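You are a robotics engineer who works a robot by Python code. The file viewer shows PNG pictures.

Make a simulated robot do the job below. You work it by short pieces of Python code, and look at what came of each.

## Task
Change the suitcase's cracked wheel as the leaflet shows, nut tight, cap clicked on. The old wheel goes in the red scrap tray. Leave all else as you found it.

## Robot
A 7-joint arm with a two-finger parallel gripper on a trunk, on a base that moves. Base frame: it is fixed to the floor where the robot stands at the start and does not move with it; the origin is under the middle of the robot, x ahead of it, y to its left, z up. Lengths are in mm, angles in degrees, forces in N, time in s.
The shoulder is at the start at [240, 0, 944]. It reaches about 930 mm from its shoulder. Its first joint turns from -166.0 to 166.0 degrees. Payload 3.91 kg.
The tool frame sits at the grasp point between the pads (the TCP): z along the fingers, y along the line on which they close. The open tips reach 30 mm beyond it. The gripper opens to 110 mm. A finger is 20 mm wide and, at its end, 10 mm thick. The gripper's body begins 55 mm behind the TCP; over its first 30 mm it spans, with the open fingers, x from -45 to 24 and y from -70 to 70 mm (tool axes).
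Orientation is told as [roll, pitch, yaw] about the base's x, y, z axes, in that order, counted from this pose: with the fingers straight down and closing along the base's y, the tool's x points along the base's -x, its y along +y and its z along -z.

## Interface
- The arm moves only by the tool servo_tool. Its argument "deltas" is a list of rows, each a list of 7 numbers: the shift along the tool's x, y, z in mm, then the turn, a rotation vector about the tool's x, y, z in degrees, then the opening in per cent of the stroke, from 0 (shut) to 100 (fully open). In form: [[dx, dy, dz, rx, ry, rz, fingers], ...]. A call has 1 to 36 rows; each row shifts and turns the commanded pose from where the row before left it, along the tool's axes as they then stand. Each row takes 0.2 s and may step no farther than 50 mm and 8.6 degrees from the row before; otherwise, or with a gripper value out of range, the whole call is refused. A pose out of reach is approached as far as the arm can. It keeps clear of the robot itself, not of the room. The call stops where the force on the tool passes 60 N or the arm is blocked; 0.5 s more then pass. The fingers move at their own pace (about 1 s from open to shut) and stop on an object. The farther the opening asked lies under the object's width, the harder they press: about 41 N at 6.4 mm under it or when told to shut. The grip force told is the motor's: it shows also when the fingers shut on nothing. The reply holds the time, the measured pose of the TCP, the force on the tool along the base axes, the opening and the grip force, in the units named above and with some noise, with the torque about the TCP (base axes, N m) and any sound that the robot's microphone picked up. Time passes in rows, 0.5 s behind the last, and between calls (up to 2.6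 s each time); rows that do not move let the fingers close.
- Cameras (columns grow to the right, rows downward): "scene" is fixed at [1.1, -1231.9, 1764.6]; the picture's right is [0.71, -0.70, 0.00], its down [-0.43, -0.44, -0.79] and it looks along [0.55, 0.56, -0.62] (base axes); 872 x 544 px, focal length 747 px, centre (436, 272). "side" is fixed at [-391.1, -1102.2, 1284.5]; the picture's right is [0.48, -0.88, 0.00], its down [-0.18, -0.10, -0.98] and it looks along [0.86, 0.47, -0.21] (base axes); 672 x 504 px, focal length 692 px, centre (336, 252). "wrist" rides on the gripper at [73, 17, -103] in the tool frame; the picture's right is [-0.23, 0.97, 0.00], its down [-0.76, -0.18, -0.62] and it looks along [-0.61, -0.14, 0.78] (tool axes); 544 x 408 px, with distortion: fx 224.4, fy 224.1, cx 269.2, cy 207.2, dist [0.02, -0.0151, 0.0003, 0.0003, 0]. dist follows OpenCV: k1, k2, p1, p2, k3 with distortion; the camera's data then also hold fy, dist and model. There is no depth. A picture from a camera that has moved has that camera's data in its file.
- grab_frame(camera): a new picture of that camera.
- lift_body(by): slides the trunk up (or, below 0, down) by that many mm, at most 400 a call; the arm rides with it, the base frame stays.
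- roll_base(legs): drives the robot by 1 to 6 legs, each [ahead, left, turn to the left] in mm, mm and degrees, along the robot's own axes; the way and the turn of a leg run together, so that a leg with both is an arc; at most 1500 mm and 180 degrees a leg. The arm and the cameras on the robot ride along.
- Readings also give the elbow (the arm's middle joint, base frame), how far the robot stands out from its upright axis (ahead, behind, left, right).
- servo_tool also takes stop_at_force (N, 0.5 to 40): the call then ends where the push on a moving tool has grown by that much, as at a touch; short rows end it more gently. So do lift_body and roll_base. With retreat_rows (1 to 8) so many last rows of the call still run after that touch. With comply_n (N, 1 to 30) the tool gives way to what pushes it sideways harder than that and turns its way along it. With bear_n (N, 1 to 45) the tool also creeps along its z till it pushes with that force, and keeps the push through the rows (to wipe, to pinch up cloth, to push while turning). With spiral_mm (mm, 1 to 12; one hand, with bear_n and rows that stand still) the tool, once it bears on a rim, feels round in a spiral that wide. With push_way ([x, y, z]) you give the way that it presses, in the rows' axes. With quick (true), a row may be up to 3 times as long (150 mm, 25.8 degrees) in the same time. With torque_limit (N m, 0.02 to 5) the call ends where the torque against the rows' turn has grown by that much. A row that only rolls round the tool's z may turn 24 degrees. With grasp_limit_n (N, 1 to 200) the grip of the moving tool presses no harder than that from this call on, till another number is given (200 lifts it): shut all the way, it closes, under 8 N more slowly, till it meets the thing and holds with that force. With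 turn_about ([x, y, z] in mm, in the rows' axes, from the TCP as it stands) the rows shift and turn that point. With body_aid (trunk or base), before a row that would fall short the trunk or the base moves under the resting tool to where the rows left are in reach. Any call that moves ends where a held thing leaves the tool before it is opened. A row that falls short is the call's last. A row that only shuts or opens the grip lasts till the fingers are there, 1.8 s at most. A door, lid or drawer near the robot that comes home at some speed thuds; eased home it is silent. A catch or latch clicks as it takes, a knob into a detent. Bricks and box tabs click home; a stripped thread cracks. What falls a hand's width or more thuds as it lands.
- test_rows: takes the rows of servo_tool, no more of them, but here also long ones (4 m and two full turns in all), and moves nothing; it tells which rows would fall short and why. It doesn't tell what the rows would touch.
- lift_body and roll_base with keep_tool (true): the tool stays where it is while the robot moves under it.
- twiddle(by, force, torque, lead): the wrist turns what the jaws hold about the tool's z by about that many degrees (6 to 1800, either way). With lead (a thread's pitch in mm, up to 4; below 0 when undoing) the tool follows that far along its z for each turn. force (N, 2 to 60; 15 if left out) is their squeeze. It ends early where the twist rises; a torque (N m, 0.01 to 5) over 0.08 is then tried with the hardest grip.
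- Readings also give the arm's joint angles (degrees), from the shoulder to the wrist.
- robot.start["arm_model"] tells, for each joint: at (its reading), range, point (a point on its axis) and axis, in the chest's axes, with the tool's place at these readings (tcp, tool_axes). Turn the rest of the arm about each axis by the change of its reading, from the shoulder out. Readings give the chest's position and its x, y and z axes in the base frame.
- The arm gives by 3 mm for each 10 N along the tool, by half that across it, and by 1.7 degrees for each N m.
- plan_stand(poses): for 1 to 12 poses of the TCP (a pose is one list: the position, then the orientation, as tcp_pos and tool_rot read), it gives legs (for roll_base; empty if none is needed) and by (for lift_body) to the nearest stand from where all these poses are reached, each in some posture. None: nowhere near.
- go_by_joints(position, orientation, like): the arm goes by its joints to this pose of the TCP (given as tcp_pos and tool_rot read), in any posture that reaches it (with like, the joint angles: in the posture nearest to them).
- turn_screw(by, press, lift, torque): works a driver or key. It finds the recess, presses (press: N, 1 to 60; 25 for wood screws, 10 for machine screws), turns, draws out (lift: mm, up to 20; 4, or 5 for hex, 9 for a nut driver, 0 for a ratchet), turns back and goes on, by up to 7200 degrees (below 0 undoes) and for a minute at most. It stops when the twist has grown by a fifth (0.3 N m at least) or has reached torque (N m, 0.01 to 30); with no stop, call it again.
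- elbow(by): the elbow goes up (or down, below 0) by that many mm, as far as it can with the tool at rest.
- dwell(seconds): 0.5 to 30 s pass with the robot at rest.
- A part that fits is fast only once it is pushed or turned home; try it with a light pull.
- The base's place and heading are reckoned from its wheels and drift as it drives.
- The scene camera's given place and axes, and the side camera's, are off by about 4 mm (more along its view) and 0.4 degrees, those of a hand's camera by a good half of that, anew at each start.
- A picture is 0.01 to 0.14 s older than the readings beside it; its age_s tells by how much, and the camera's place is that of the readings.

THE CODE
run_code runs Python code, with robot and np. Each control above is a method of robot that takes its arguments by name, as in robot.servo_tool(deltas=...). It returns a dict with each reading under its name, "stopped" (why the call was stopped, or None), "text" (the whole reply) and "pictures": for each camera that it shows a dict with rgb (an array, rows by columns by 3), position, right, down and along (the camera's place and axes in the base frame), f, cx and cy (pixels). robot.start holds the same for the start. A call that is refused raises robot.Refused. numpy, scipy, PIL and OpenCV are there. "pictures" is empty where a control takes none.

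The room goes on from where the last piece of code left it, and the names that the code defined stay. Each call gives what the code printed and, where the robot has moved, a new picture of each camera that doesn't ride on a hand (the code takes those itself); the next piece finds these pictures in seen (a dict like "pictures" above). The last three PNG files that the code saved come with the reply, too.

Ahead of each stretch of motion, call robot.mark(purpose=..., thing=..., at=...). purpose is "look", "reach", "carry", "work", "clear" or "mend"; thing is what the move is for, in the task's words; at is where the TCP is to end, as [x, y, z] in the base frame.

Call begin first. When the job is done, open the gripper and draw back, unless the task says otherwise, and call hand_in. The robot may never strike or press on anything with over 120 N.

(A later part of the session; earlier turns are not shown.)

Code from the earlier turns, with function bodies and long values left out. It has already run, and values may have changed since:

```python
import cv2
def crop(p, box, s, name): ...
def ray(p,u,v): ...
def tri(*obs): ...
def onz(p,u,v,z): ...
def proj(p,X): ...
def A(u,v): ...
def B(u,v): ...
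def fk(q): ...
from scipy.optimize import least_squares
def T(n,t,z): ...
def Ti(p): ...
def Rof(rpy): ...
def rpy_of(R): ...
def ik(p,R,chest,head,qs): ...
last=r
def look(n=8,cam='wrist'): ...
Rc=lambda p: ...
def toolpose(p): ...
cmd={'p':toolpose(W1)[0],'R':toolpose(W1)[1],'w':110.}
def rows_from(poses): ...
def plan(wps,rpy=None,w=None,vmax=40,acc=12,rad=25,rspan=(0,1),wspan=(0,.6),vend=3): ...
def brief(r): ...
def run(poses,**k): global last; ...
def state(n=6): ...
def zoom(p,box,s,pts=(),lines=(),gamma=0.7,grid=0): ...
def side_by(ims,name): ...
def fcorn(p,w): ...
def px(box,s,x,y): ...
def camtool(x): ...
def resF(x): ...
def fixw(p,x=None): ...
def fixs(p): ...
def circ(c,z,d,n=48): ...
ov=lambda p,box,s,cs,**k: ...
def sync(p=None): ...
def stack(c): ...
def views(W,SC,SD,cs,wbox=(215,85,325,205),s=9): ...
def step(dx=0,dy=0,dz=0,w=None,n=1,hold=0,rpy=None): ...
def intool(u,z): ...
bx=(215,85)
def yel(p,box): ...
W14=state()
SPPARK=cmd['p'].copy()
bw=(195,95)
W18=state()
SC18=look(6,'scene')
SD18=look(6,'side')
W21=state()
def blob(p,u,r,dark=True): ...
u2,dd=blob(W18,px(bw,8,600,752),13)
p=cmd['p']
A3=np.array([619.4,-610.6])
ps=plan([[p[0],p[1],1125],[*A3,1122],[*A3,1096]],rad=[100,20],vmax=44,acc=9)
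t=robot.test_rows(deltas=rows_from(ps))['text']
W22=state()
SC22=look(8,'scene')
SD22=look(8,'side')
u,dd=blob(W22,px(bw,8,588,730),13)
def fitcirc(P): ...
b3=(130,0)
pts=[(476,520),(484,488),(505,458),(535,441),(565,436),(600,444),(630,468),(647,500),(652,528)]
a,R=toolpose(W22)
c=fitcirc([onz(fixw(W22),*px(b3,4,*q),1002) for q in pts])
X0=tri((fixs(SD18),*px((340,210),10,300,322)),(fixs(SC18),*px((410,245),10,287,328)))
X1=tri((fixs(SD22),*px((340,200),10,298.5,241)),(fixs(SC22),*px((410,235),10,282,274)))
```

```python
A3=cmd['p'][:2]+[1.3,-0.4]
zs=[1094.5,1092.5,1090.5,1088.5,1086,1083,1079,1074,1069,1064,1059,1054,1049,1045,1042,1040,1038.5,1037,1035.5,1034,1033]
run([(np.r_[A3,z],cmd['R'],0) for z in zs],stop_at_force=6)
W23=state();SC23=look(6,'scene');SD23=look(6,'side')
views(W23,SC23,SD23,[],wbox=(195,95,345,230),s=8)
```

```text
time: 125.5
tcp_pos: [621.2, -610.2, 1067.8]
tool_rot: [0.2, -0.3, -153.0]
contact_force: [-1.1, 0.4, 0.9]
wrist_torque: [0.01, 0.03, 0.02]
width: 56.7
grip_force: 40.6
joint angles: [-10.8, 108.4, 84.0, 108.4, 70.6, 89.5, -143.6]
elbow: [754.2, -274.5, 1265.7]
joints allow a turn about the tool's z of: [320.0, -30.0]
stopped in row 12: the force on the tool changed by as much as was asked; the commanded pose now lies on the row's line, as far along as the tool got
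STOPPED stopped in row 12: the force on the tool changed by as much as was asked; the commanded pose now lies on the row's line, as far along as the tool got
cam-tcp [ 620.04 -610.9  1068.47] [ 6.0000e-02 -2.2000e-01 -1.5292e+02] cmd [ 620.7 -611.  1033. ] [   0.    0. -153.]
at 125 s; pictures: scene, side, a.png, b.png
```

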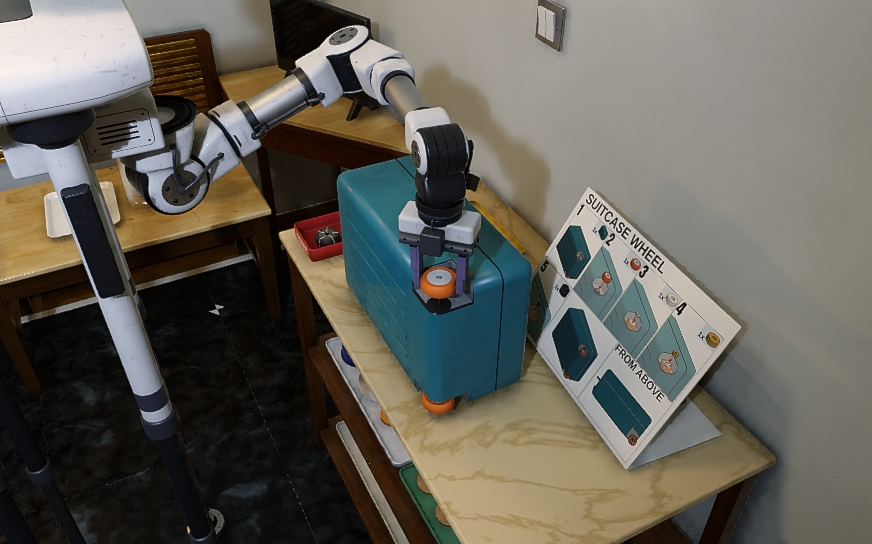

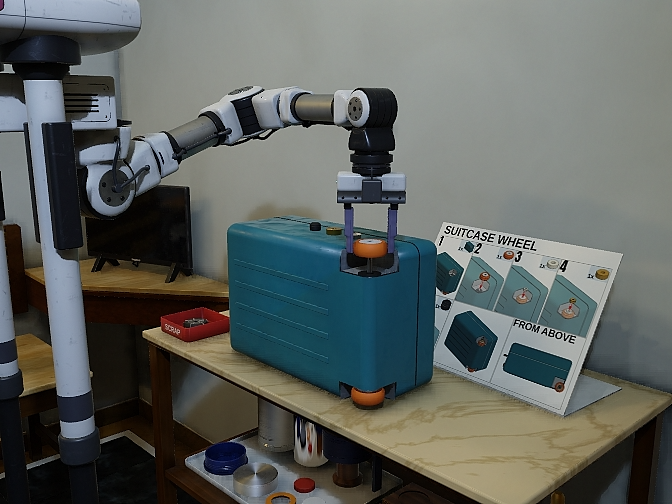

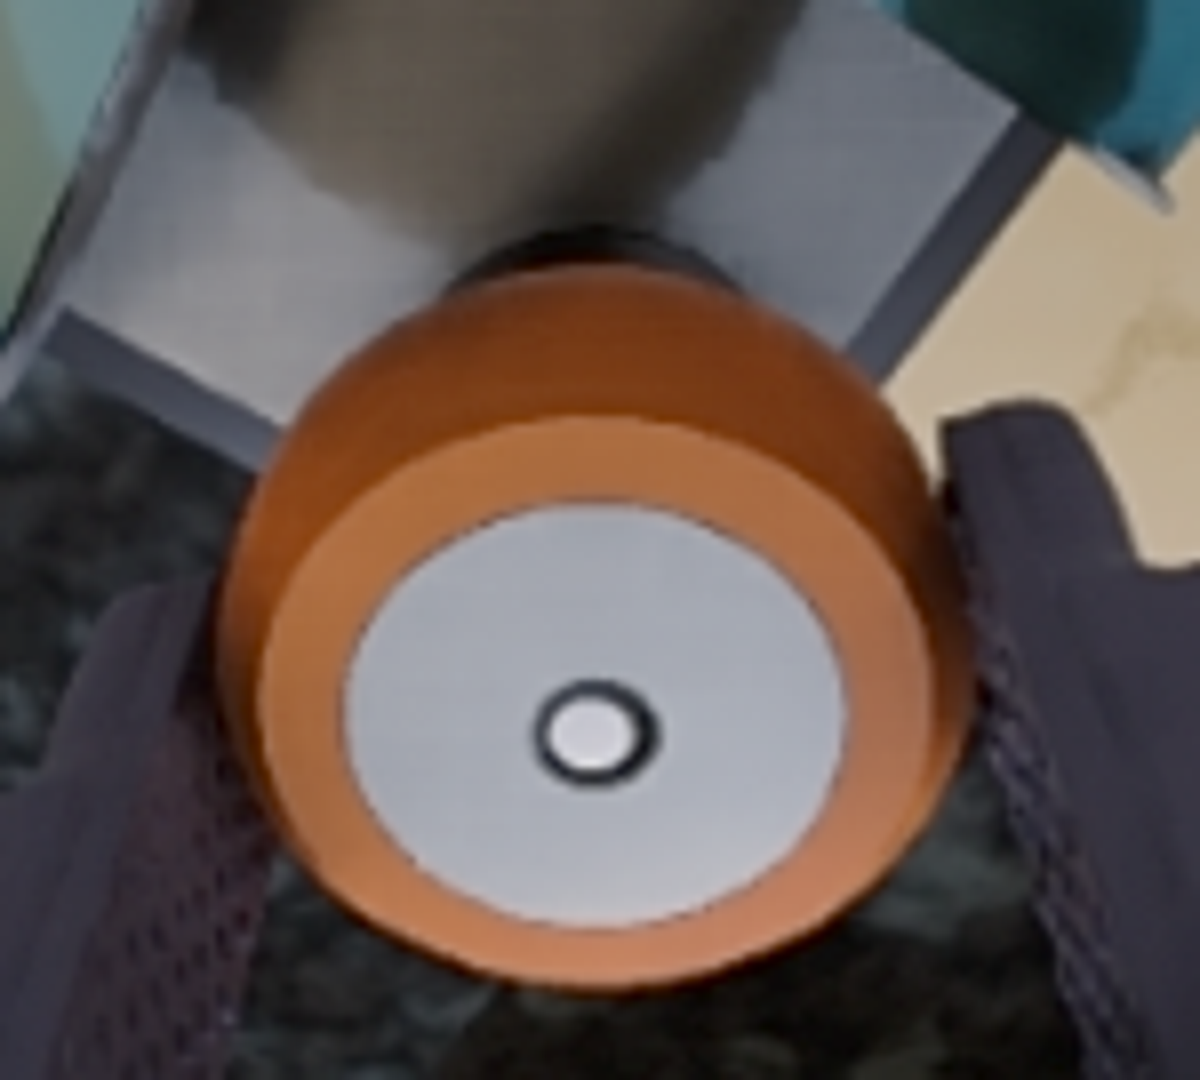

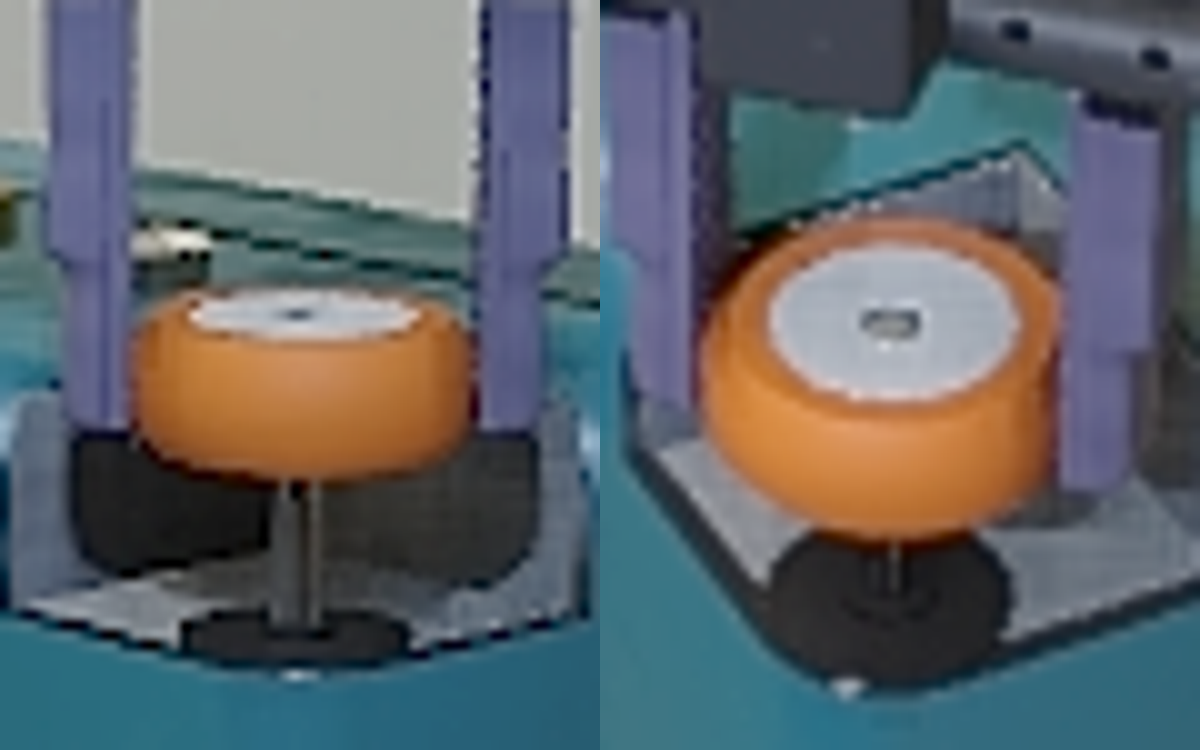

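```python
e=intool(px(bw,8,591,733),12.7)-intool(px(bw,8,597,733),10.5);print(e)
cmd['p']=np.r_[A3,1068.1]
A3=A3+(cmd['R']@np.array([e[0],e[1],0]))[:2]*.9;print(A3)
zs=[1068.3,1067.5,1066,1064,1061,1057,1052,1048,1044.5,1042,1040,1038.5,1037,1035.5,1034,1033]
run([(np.r_[A3,z],cmd['R'],0) for z in zs],stop_at_force=6)
W24=state();SC24=look(6,'scene');SD24=look(6,'side')
views(W24,SC24,SD24,[],wbox=(195,95,345,230),s=8)
```

```text
[-1.31 -0.77  2.2 ]
[ 619.33488789 -610.91778728]
time: 126.9
tcp_pos: [620.8, -610.6, 1067.8]
tool_rot: [0.1, -0.3, -153.0]
contact_force: [-0.4, -0.5, 0.4]
wrist_torque: [0.02, 0.04, 0.01]
width: 56.7
grip_force: 40.5
joint angles: [-10.7, 108.5, 84.1, 108.4, 70.5, 89.4, -143.7]
elbow: [754.6, -272.5, 1263.7]
joints allow a turn about the tool's z of: [320.0, -30.0]
stopped in row 5: the force on the tool changed by as much as was asked; the commanded pose now lies on the row's line, as far along as the tool got
STOPPED stopped in row 5: the force on the tool changed by as much as was asked; the commanded pose now lies on the row's line, as far along as the tool got
cam-tcp [ 619.58 -611.33 1068.42] [ 5.0000e-02 -1.9000e-01 -1.5294e+02] cmd [ 619.33 -610.92 1033.  ] [   0.    0. -153.]
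at 127 s; pictures: scene, side, a.png, b.png
```

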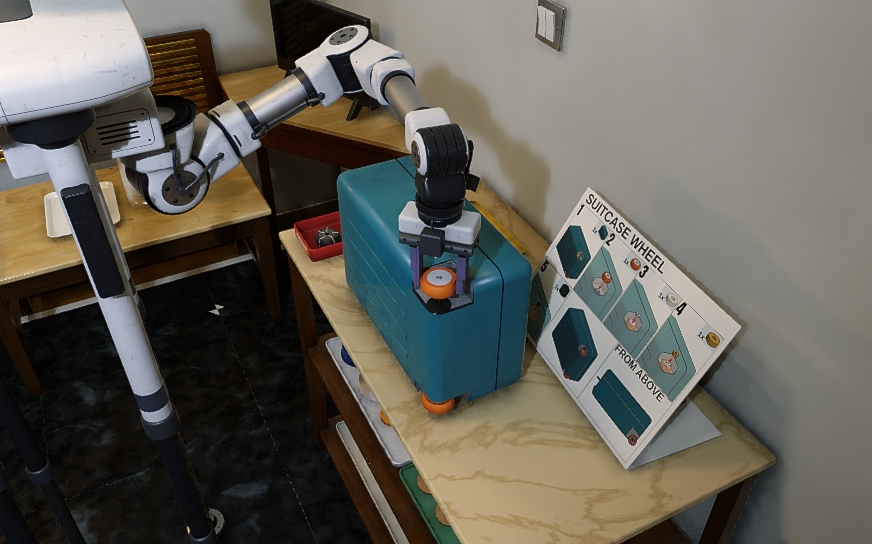

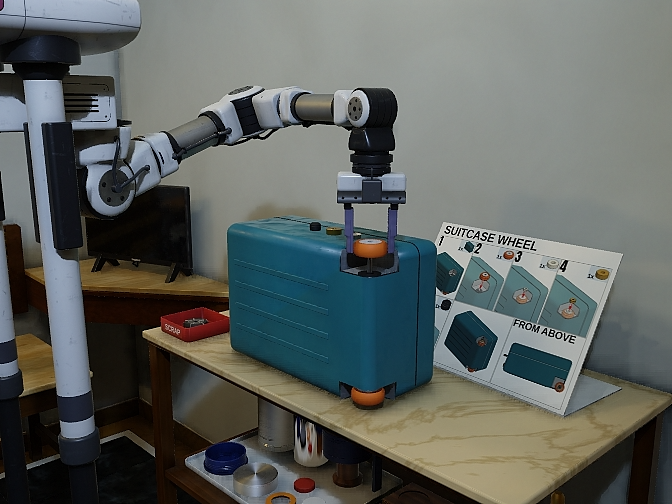

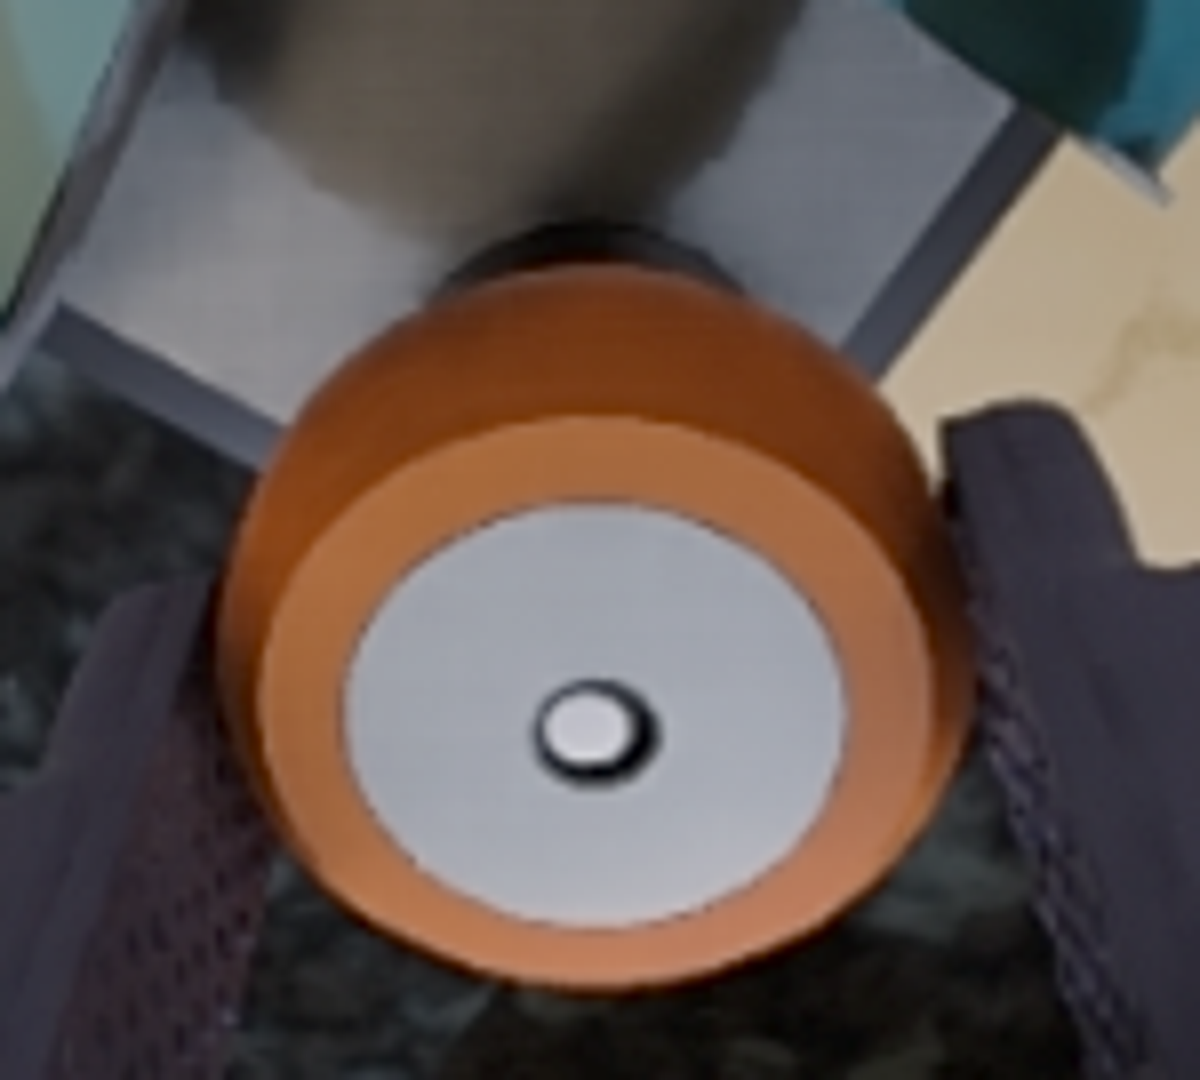

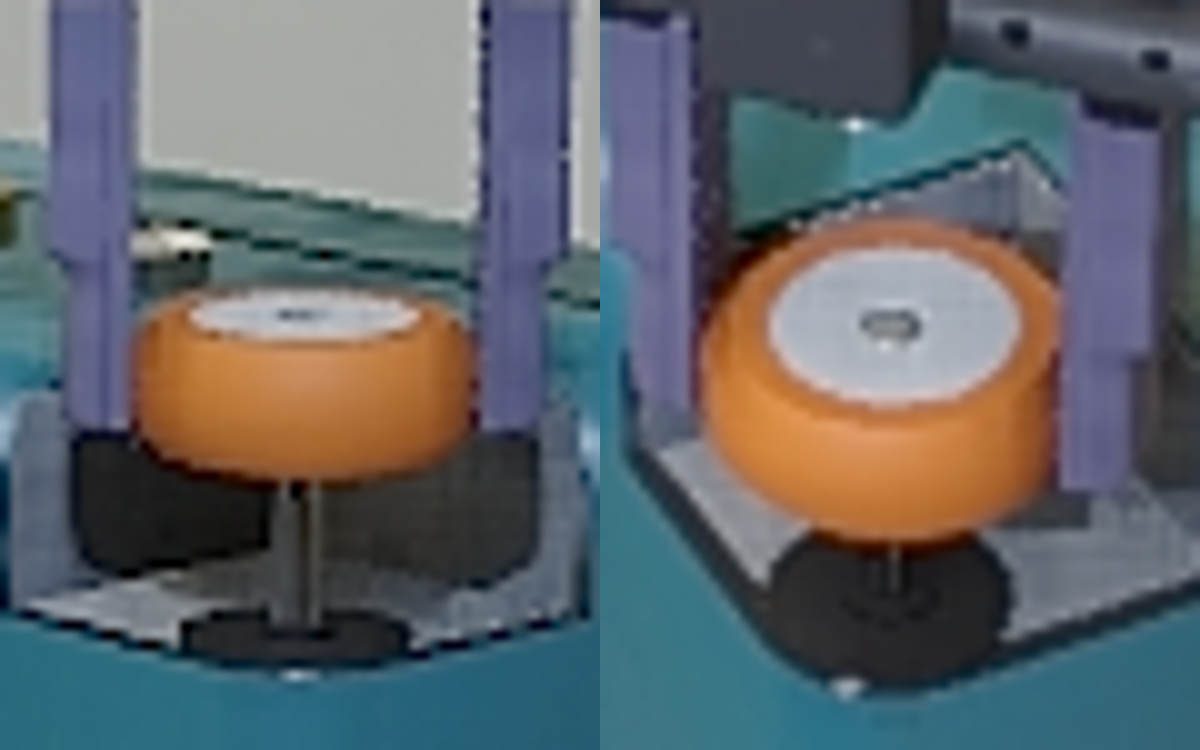

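```python
cmd['p']=np.r_[A3,1068.1]
run(step(-0.6,-1.4,-0.4,n=1,hold=1))
W25=state();SC25=look(6,'scene');SD25=look(6,'side')
views(W25,SC25,SD25,[],wbox=(195,95,345,230),s=8)
```

```text
time: 127.3
tcp_pos: [617.9, -609.8, 1067.7]
tool_rot: [0.2, -0.1, -152.9]
contact_force: [1.9, -0.4, -0.1]
wrist_torque: [-0.02, -0.07, 0.0]
width: 56.7
grip_force: 41.0
joint angles: [-10.7, 108.6, 84.1, 108.7, 70.6, 89.4, -144.1]
elbow: [753.6, -272.4, 1263.5]
joints allow a turn about the tool's z of: [320.0, -30.0]
cam-tcp [ 618.11 -610.87 1068.02] [ 2.0000e-01 -6.0000e-02 -1.5293e+02] cmd [ 618.16 -609.94 1068.5 ] [   0.    0. -153.]
at 127 s; pictures: scene, side, a.png, b.png
```

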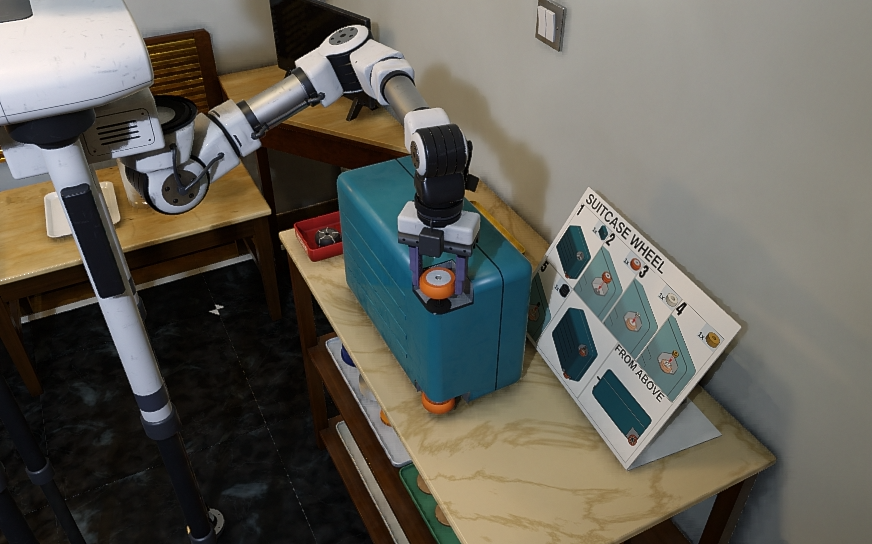

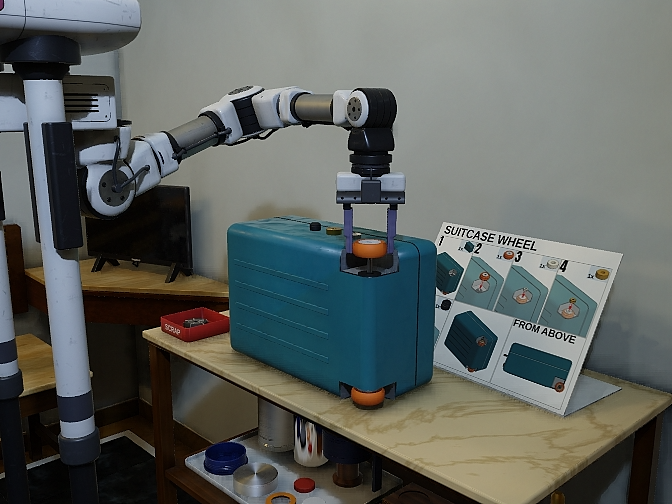

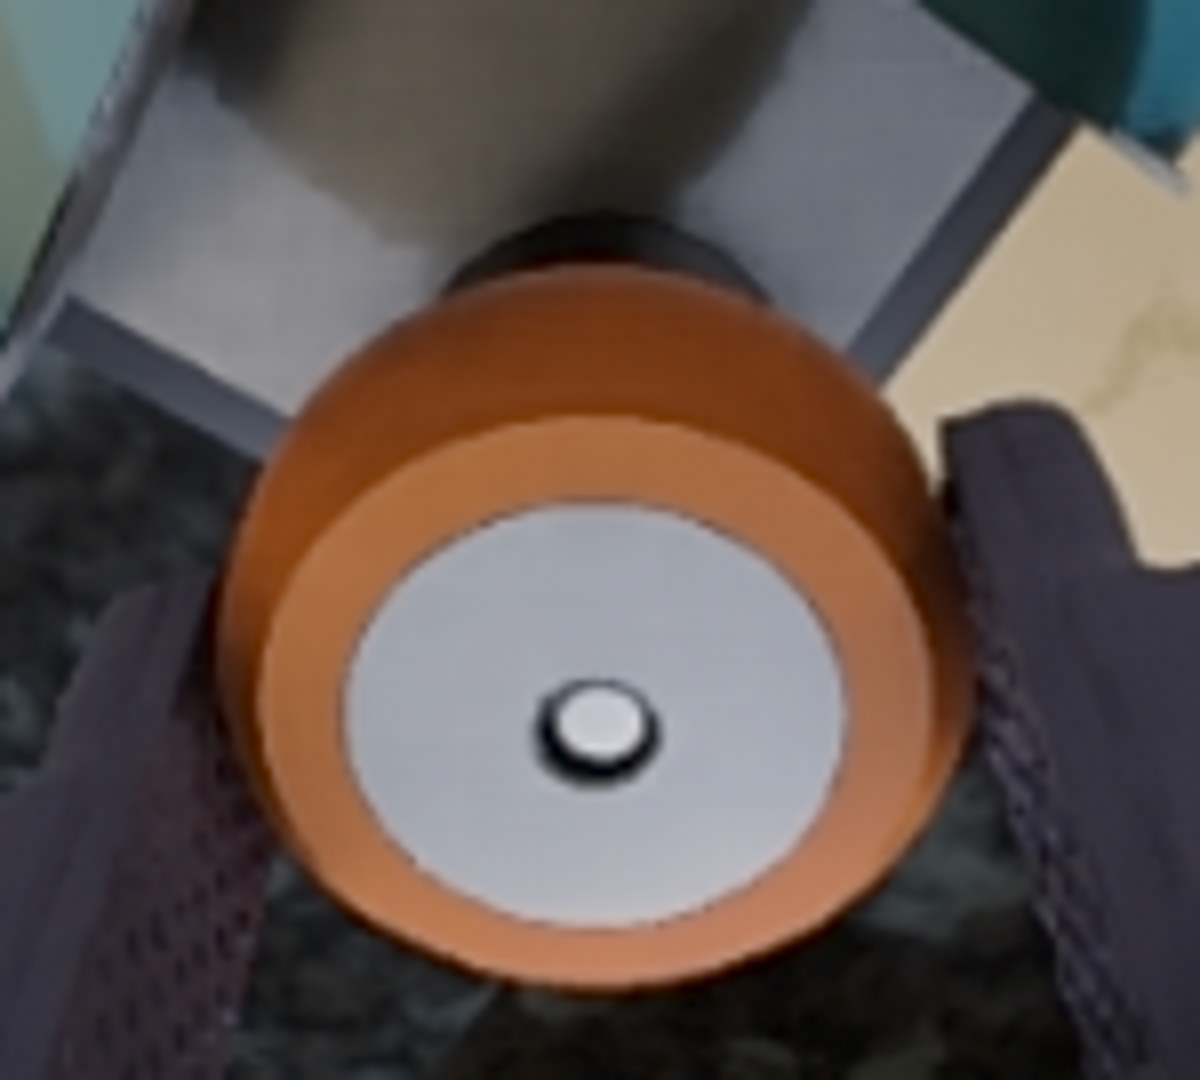

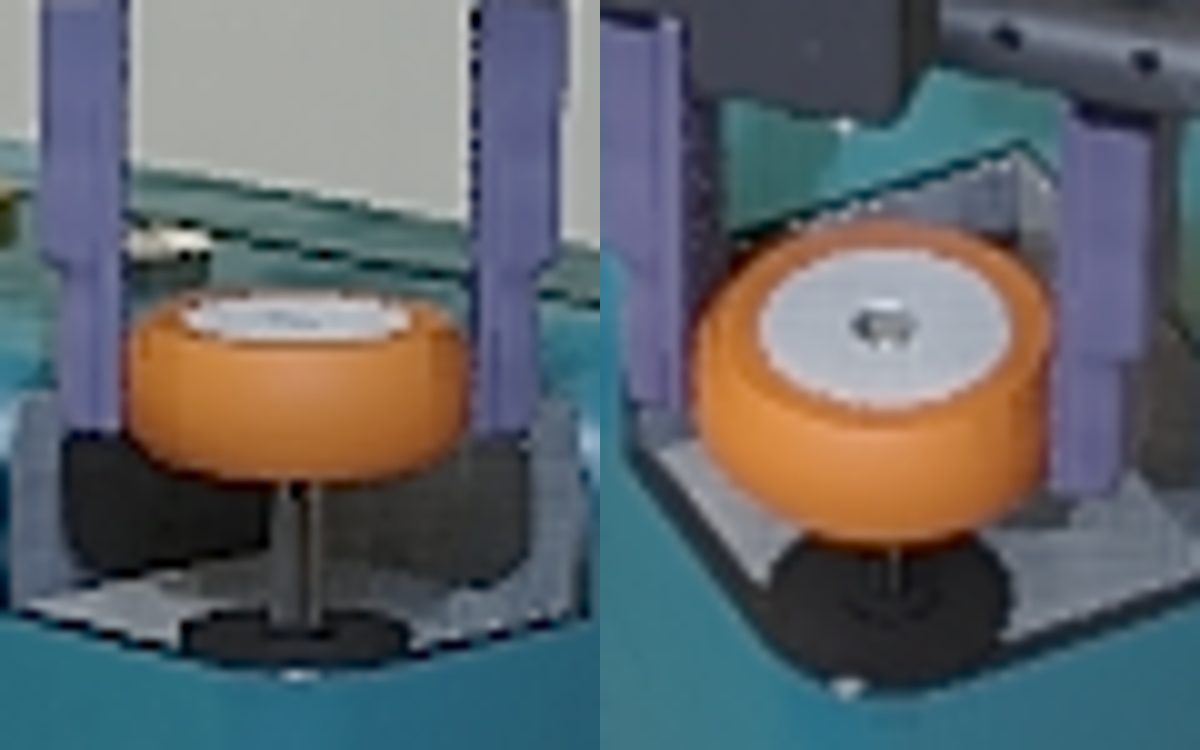

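```python
A3=cmd['p'][:2]+[0.4,-0.15]
zs=[1067.3,1066,1064,1061,1057,1052,1048,1044.5,1042,1040,1038.5,1037,1035.5,1034,1033]
run([(np.r_[A3,z],cmd['R'],0) for z in zs],stop_at_force=6)
W26=state();SC26=look(6,'scene');SD26=look(6,'side')
views(W26,SC26,SD26,[],wbox=(195,95,345,230),s=8)
```

```text
time: 130.6
tcp_pos: [620.2, -609.5, 1037.7]
tool_rot: [0.1, -0.2, -153.0]
contact_force: [0.1, -0.8, 0.1]
wrist_torque: [0.03, 0.04, -0.02]
width: 56.7
grip_force: 41.0
joint angles: [-10.7, 106.8, 87.1, 110.1, 73.2, 86.8, -144.5]
elbow: [757.0, -273.9, 1250.5]
joints allow a turn about the tool's z of: [320.0, -30.0]
stopped in row 14: the force on the tool changed by as much as was asked; the commanded pose now lies on the row's line, as far along as the tool got
STOPPED stopped in row 14: the force on the tool changed by as much as was asked; the commanded pose now lies on the row's line, as far along as the tool got
cam-tcp [ 619.64 -609.88 1037.7 ] [ 6.0000e-02 -9.0000e-02 -1.5293e+02] cmd [ 618.56 -610.09 1033.  ] [   0.    0. -153.]
at 131 s; pictures: scene, side, a.png, b.png
```

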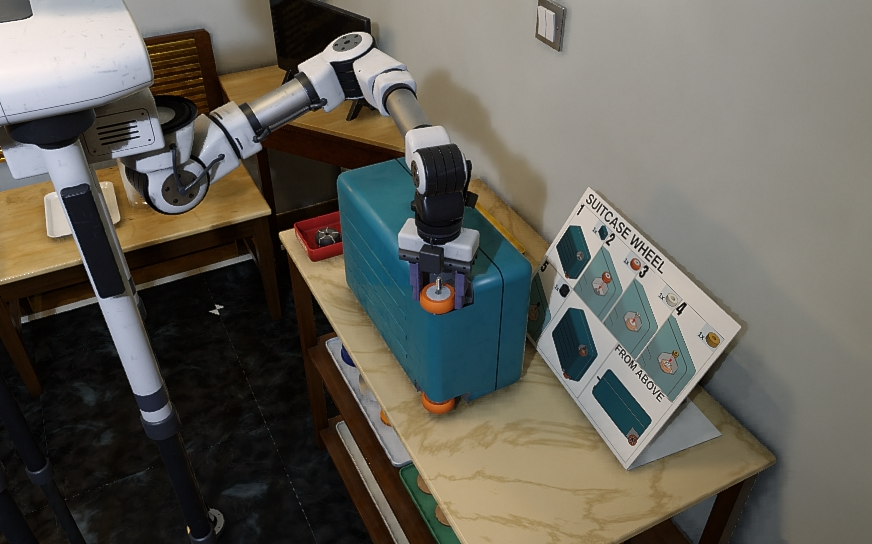

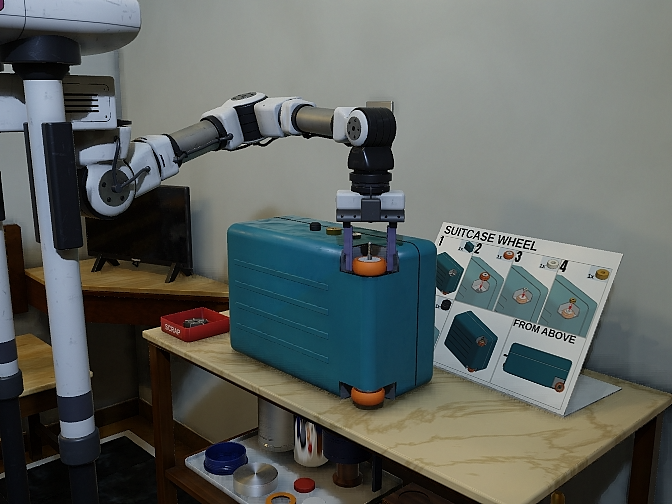

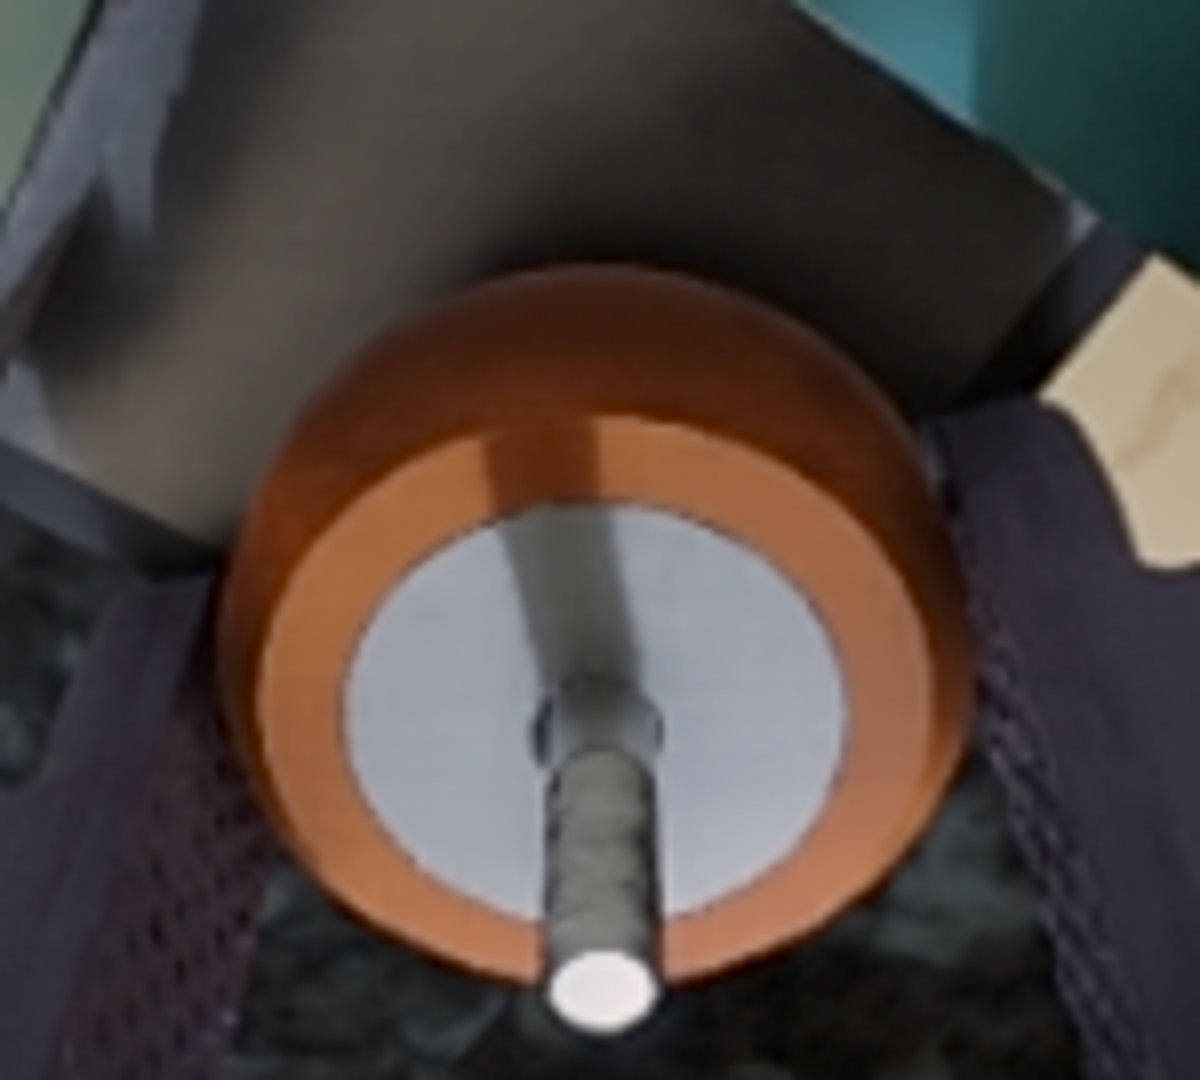

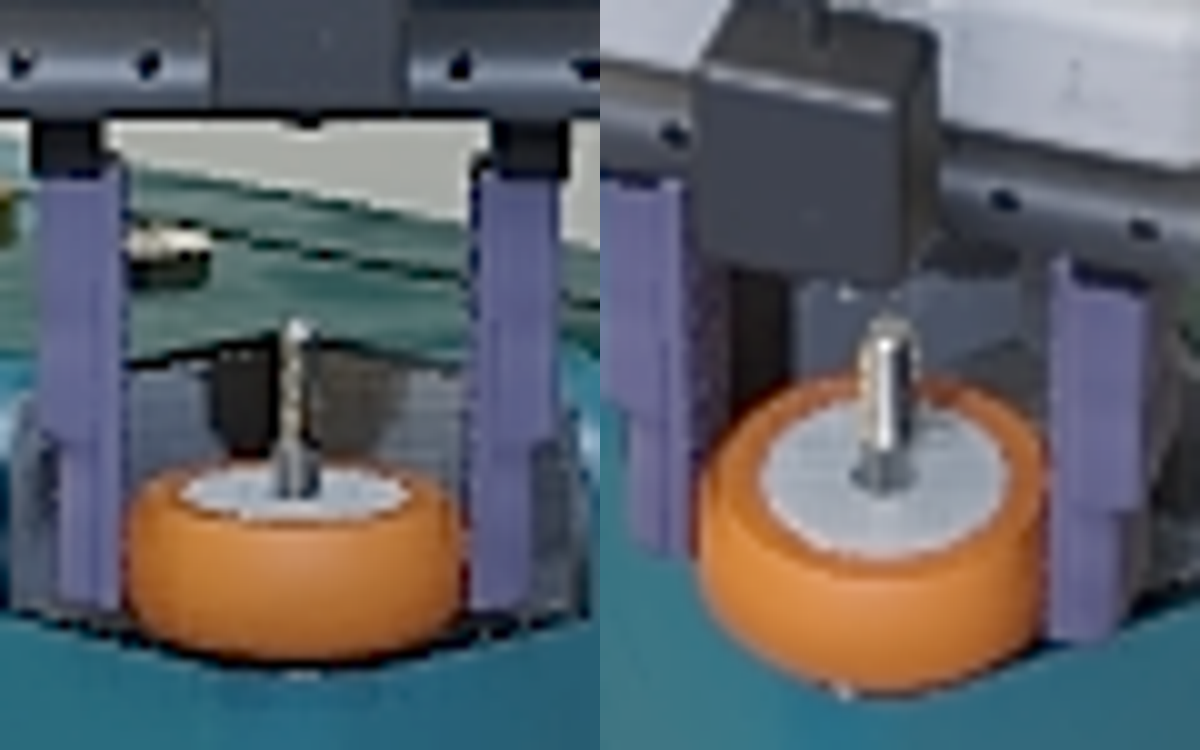

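```python
cmd['p']=np.array([619.0,-610.2,1037.7])
robot.mark(purpose='clear',thing='new wheel',at=[619,-610,1100])
run(step(w=67))
robot.mark(purpose='reach',thing='spacer',at=[*map(float,SPPARK)])
tg=SPPARK[:2]+[-.5,-.25]
run(plan([[619,-610.2,1104],[*tg,1100],[*tg,1071.2]],w=37,wspan=(.25,1),rad=14,vmax=26,acc=8))
W27=state()
zoom(W27,(215,85,325,205),9).save('a.png')
u0,dd=blob(W14,px(bx,9,492,828),12);print(u0,dd,intool(u0,23.3))
```

```text
time: 131.4
tcp_pos: [618.6, -608.9, 1038.3]
tool_rot: [0.1, -0.2, -153.0]
contact_force: [-0.8, -0.2, -0.9]
mean force: [0.36, -0.05, -0.05]
wrist_torque: [0.01, 0.01, 0.0]
width: 66.7
grip_force: 0.1
joint angles: [-10.7, 106.8, 87.0, 110.3, 73.2, 86.8, -144.7]
elbow: [757.4, -274.8, 1252.3]
joints allow a turn about the tool's z of: [320.0, -30.0]
time: 134.2
tcp_pos: [705.3, -537.8, 1071.0]
tool_rot: [0.0, -0.3, -153.1]
contact_force: [0.0, 0.1, -0.7]
wrist_torque: [-0.02, -0.02, 0.01]
width: 36.9
grip_force: 0.0
joint angles: [-26.4, 106.7, 81.5, 111.3, 71.3, 91.5, -131.5]
elbow: [763.6, -178.9, 1253.6]
joints allow a turn about the tool's z of: [300.0, -40.0]
cam-tcp [ 706.2  -535.97 1070.26] [-6.0000e-02 -1.1000e-01 -1.5295e+02] cmd [ 707.2 -537.3 1071.2] [   0.    0. -153.]
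[269.09095391 176.64611506] 13.286934207133145 [-0.89 -0.   23.3 ]
at 134 s; pictures: scene, side, a.png
```

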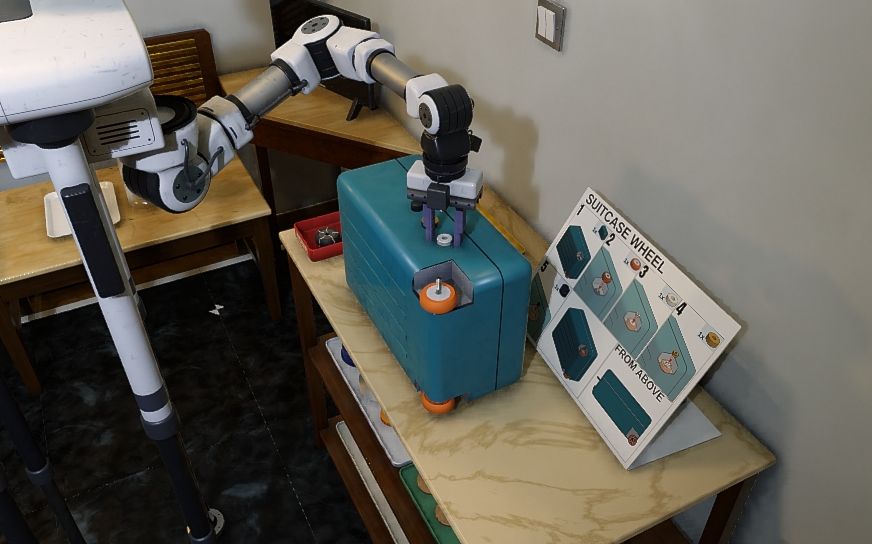

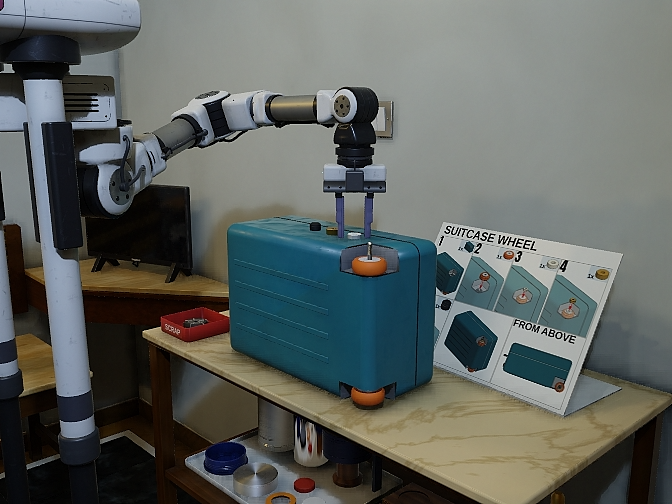

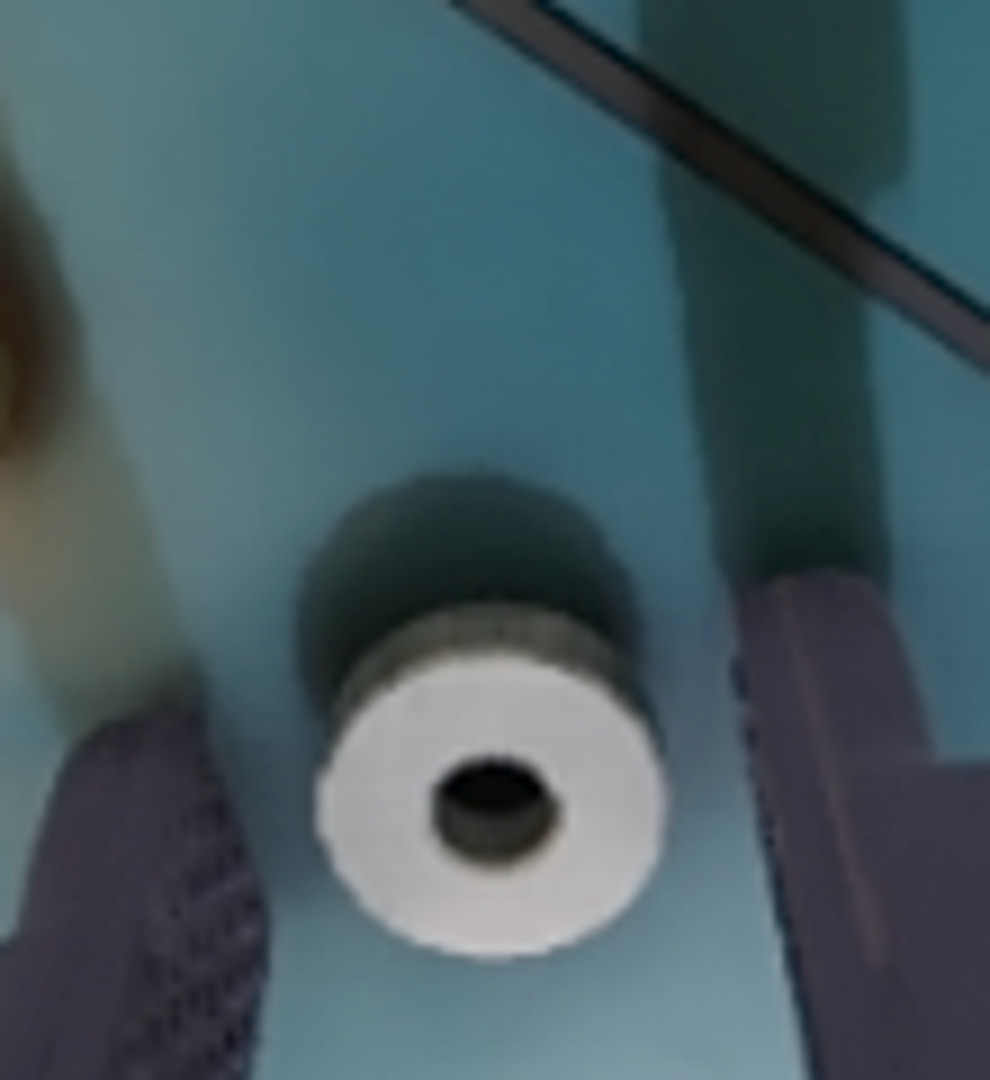

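```python
run(step(w=0))
assert 22<last['width']<26
A4=np.array([620.0,-610.7])
robot.mark(purpose='carry',thing='spacer',at=[619.3,-610.4,1058.5])
p=cmd['p']
run(plan([[p[0],p[1],1104],[*A4,1106],[*A4,1091]],rad=[16,8],vmax=24,acc=7))
W28=state();SC28=look(8,'scene');SD28=look(8,'side')
views(W28,SC28,SD28,[],wbox=(215,85,325,205),s=9)
```

```text
time: 134.9
tcp_pos: [705.2, -537.9, 1071.0]
tool_rot: [0.0, -0.3, -153.1]
contact_force: [0.7, 0.2, 0.6]
mean force: [-0.1, 0.17, 0.19]
wrist_torque: [0.01, 0.01, -0.02]
width: 23.8
grip_force: 41.7
joint angles: [-26.4, 106.7, 81.5, 111.2, 71.3, 91.5, -131.5]
elbow: [763.6, -178.9, 1253.6]
joints allow a turn about the tool's z of: [300.0, -40.0]
time: 137.2
tcp_pos: [618.8, -610.5, 1091.7]
tool_rot: [0.0, -0.3, -153.1]
contact_force: [-0.8, -0.1, -0.8]
wrist_torque: [0.0, -0.03, -0.01]
width: 23.8
grip_force: 41.4
joint angles: [-10.8, 110.7, 82.2, 107.1, 67.9, 90.8, -142.9]
elbow: [744.2, -271.5, 1276.9]
joints allow a turn about the tool's z of: [320.0, -30.0]
cam-tcp [ 618.86 -610.81 1092.07] [-1.1000e-01 -1.9000e-01 -1.5291e+02] cmd [ 620.  -610.7 1091. ] [   0.    0. -153.]
at 137 s; pictures: scene, side, a.png, b.png
```

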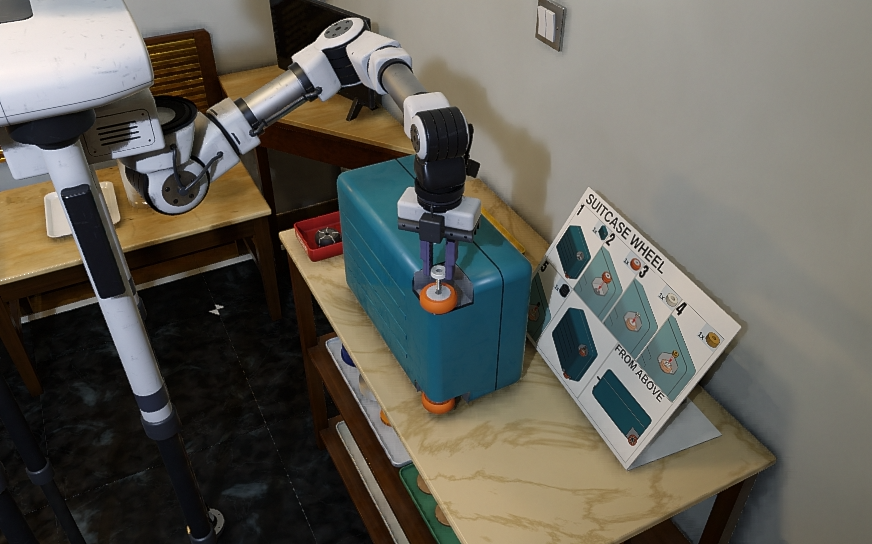

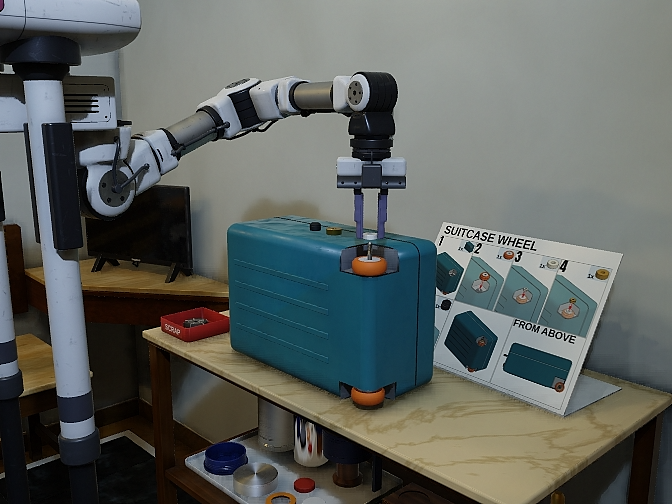

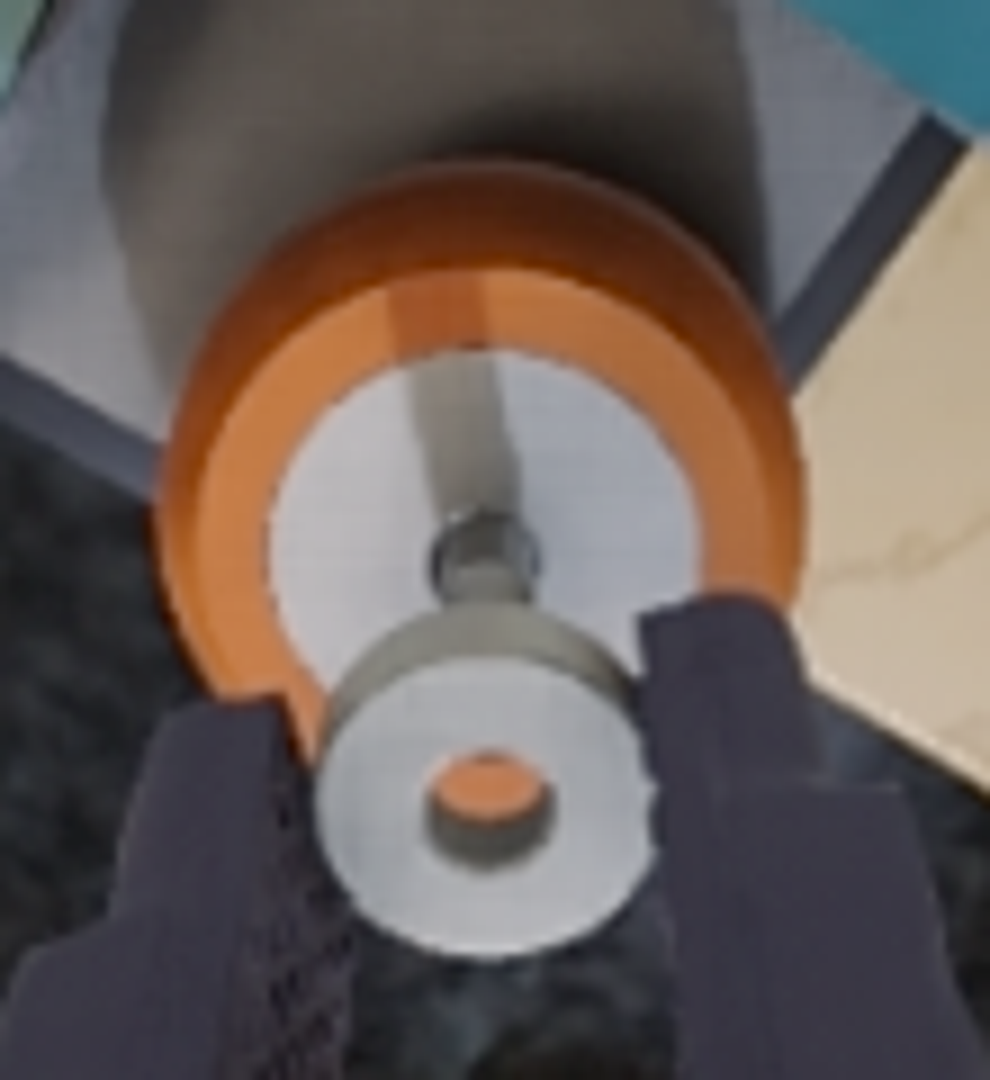

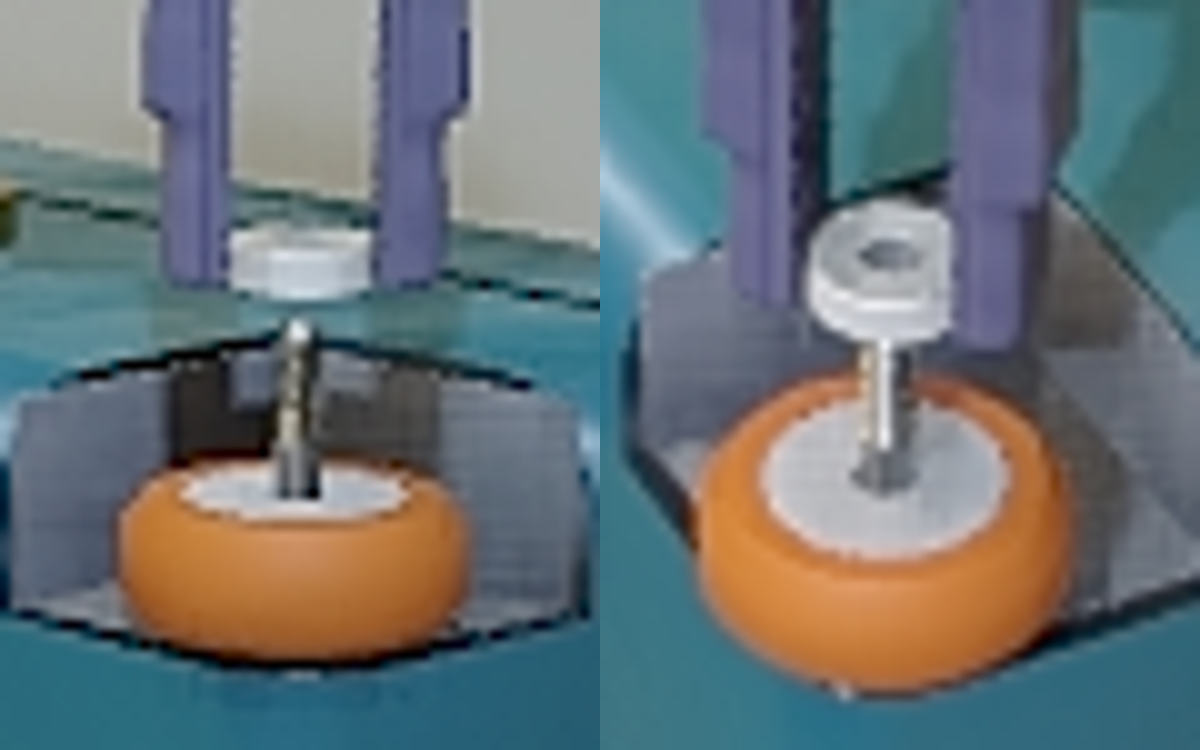

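```python
h=intool(px(bx,9,485,557),64.6);s_=intool(px(bx,9,489,810),23.4);print(h,s_)
Rm=Rof([0,-.22,-153]);e=Rm@(h-s_);print('base offset',e)
assert np.abs(e[:2]).max()<2
A4=cmd['p'][:2]+e[:2]+[-.2,0]
zs=[1089,1087,1085,1082.5,1079,1075,1071,1068,1066,1064.5,1063,1061.5,1060,1058.5,1057,1055.5,1054.5]
run([(np.r_[A4,z],cmd['R'],0) for z in zs],stop_at_force=4)
W29=state();SC29=look(6,'scene');SD29=look(6,'side')
views(W29,SC29,SD29,[],wbox=(215,85,325,205),s=9)
```

```text
[ 1.52 -0.1  64.6 ] [ 0.62  0.18 23.4 ]
base offset [  0.53382873   0.58625067 -41.20315203]
time: 138.8
tcp_pos: [619.5, -609.1, 1086.5]
tool_rot: [0.0, -0.3, -153.1]
contact_force: [0.2, 0.6, 0.7]
wrist_torque: [0.04, 0.01, -0.02]
width: 23.8
grip_force: 40.7
joint angles: [-11.0, 110.4, 82.7, 107.4, 68.3, 90.4, -142.9]
elbow: [747.3, -273.0, 1275.3]
joints allow a turn about the tool's z of: [320.0, -30.0]
stopped in row 5: the force on the tool changed by as much as was asked; the commanded pose now lies on the row's line, as far along as the tool got
STOPPED stopped in row 5: the force on the tool changed by as much as was asked; the commanded pose now lies on the row's line, as far along as the tool got
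cam-tcp [ 619.14 -609.8  1087.33] [ 2.00e-02 -1.80e-01 -1.53e+02] cmd [ 620.33 -610.11 1054.5 ] [   0.    0. -153.]
at 139 s; pictures: scene, side, a.png, b.png
```

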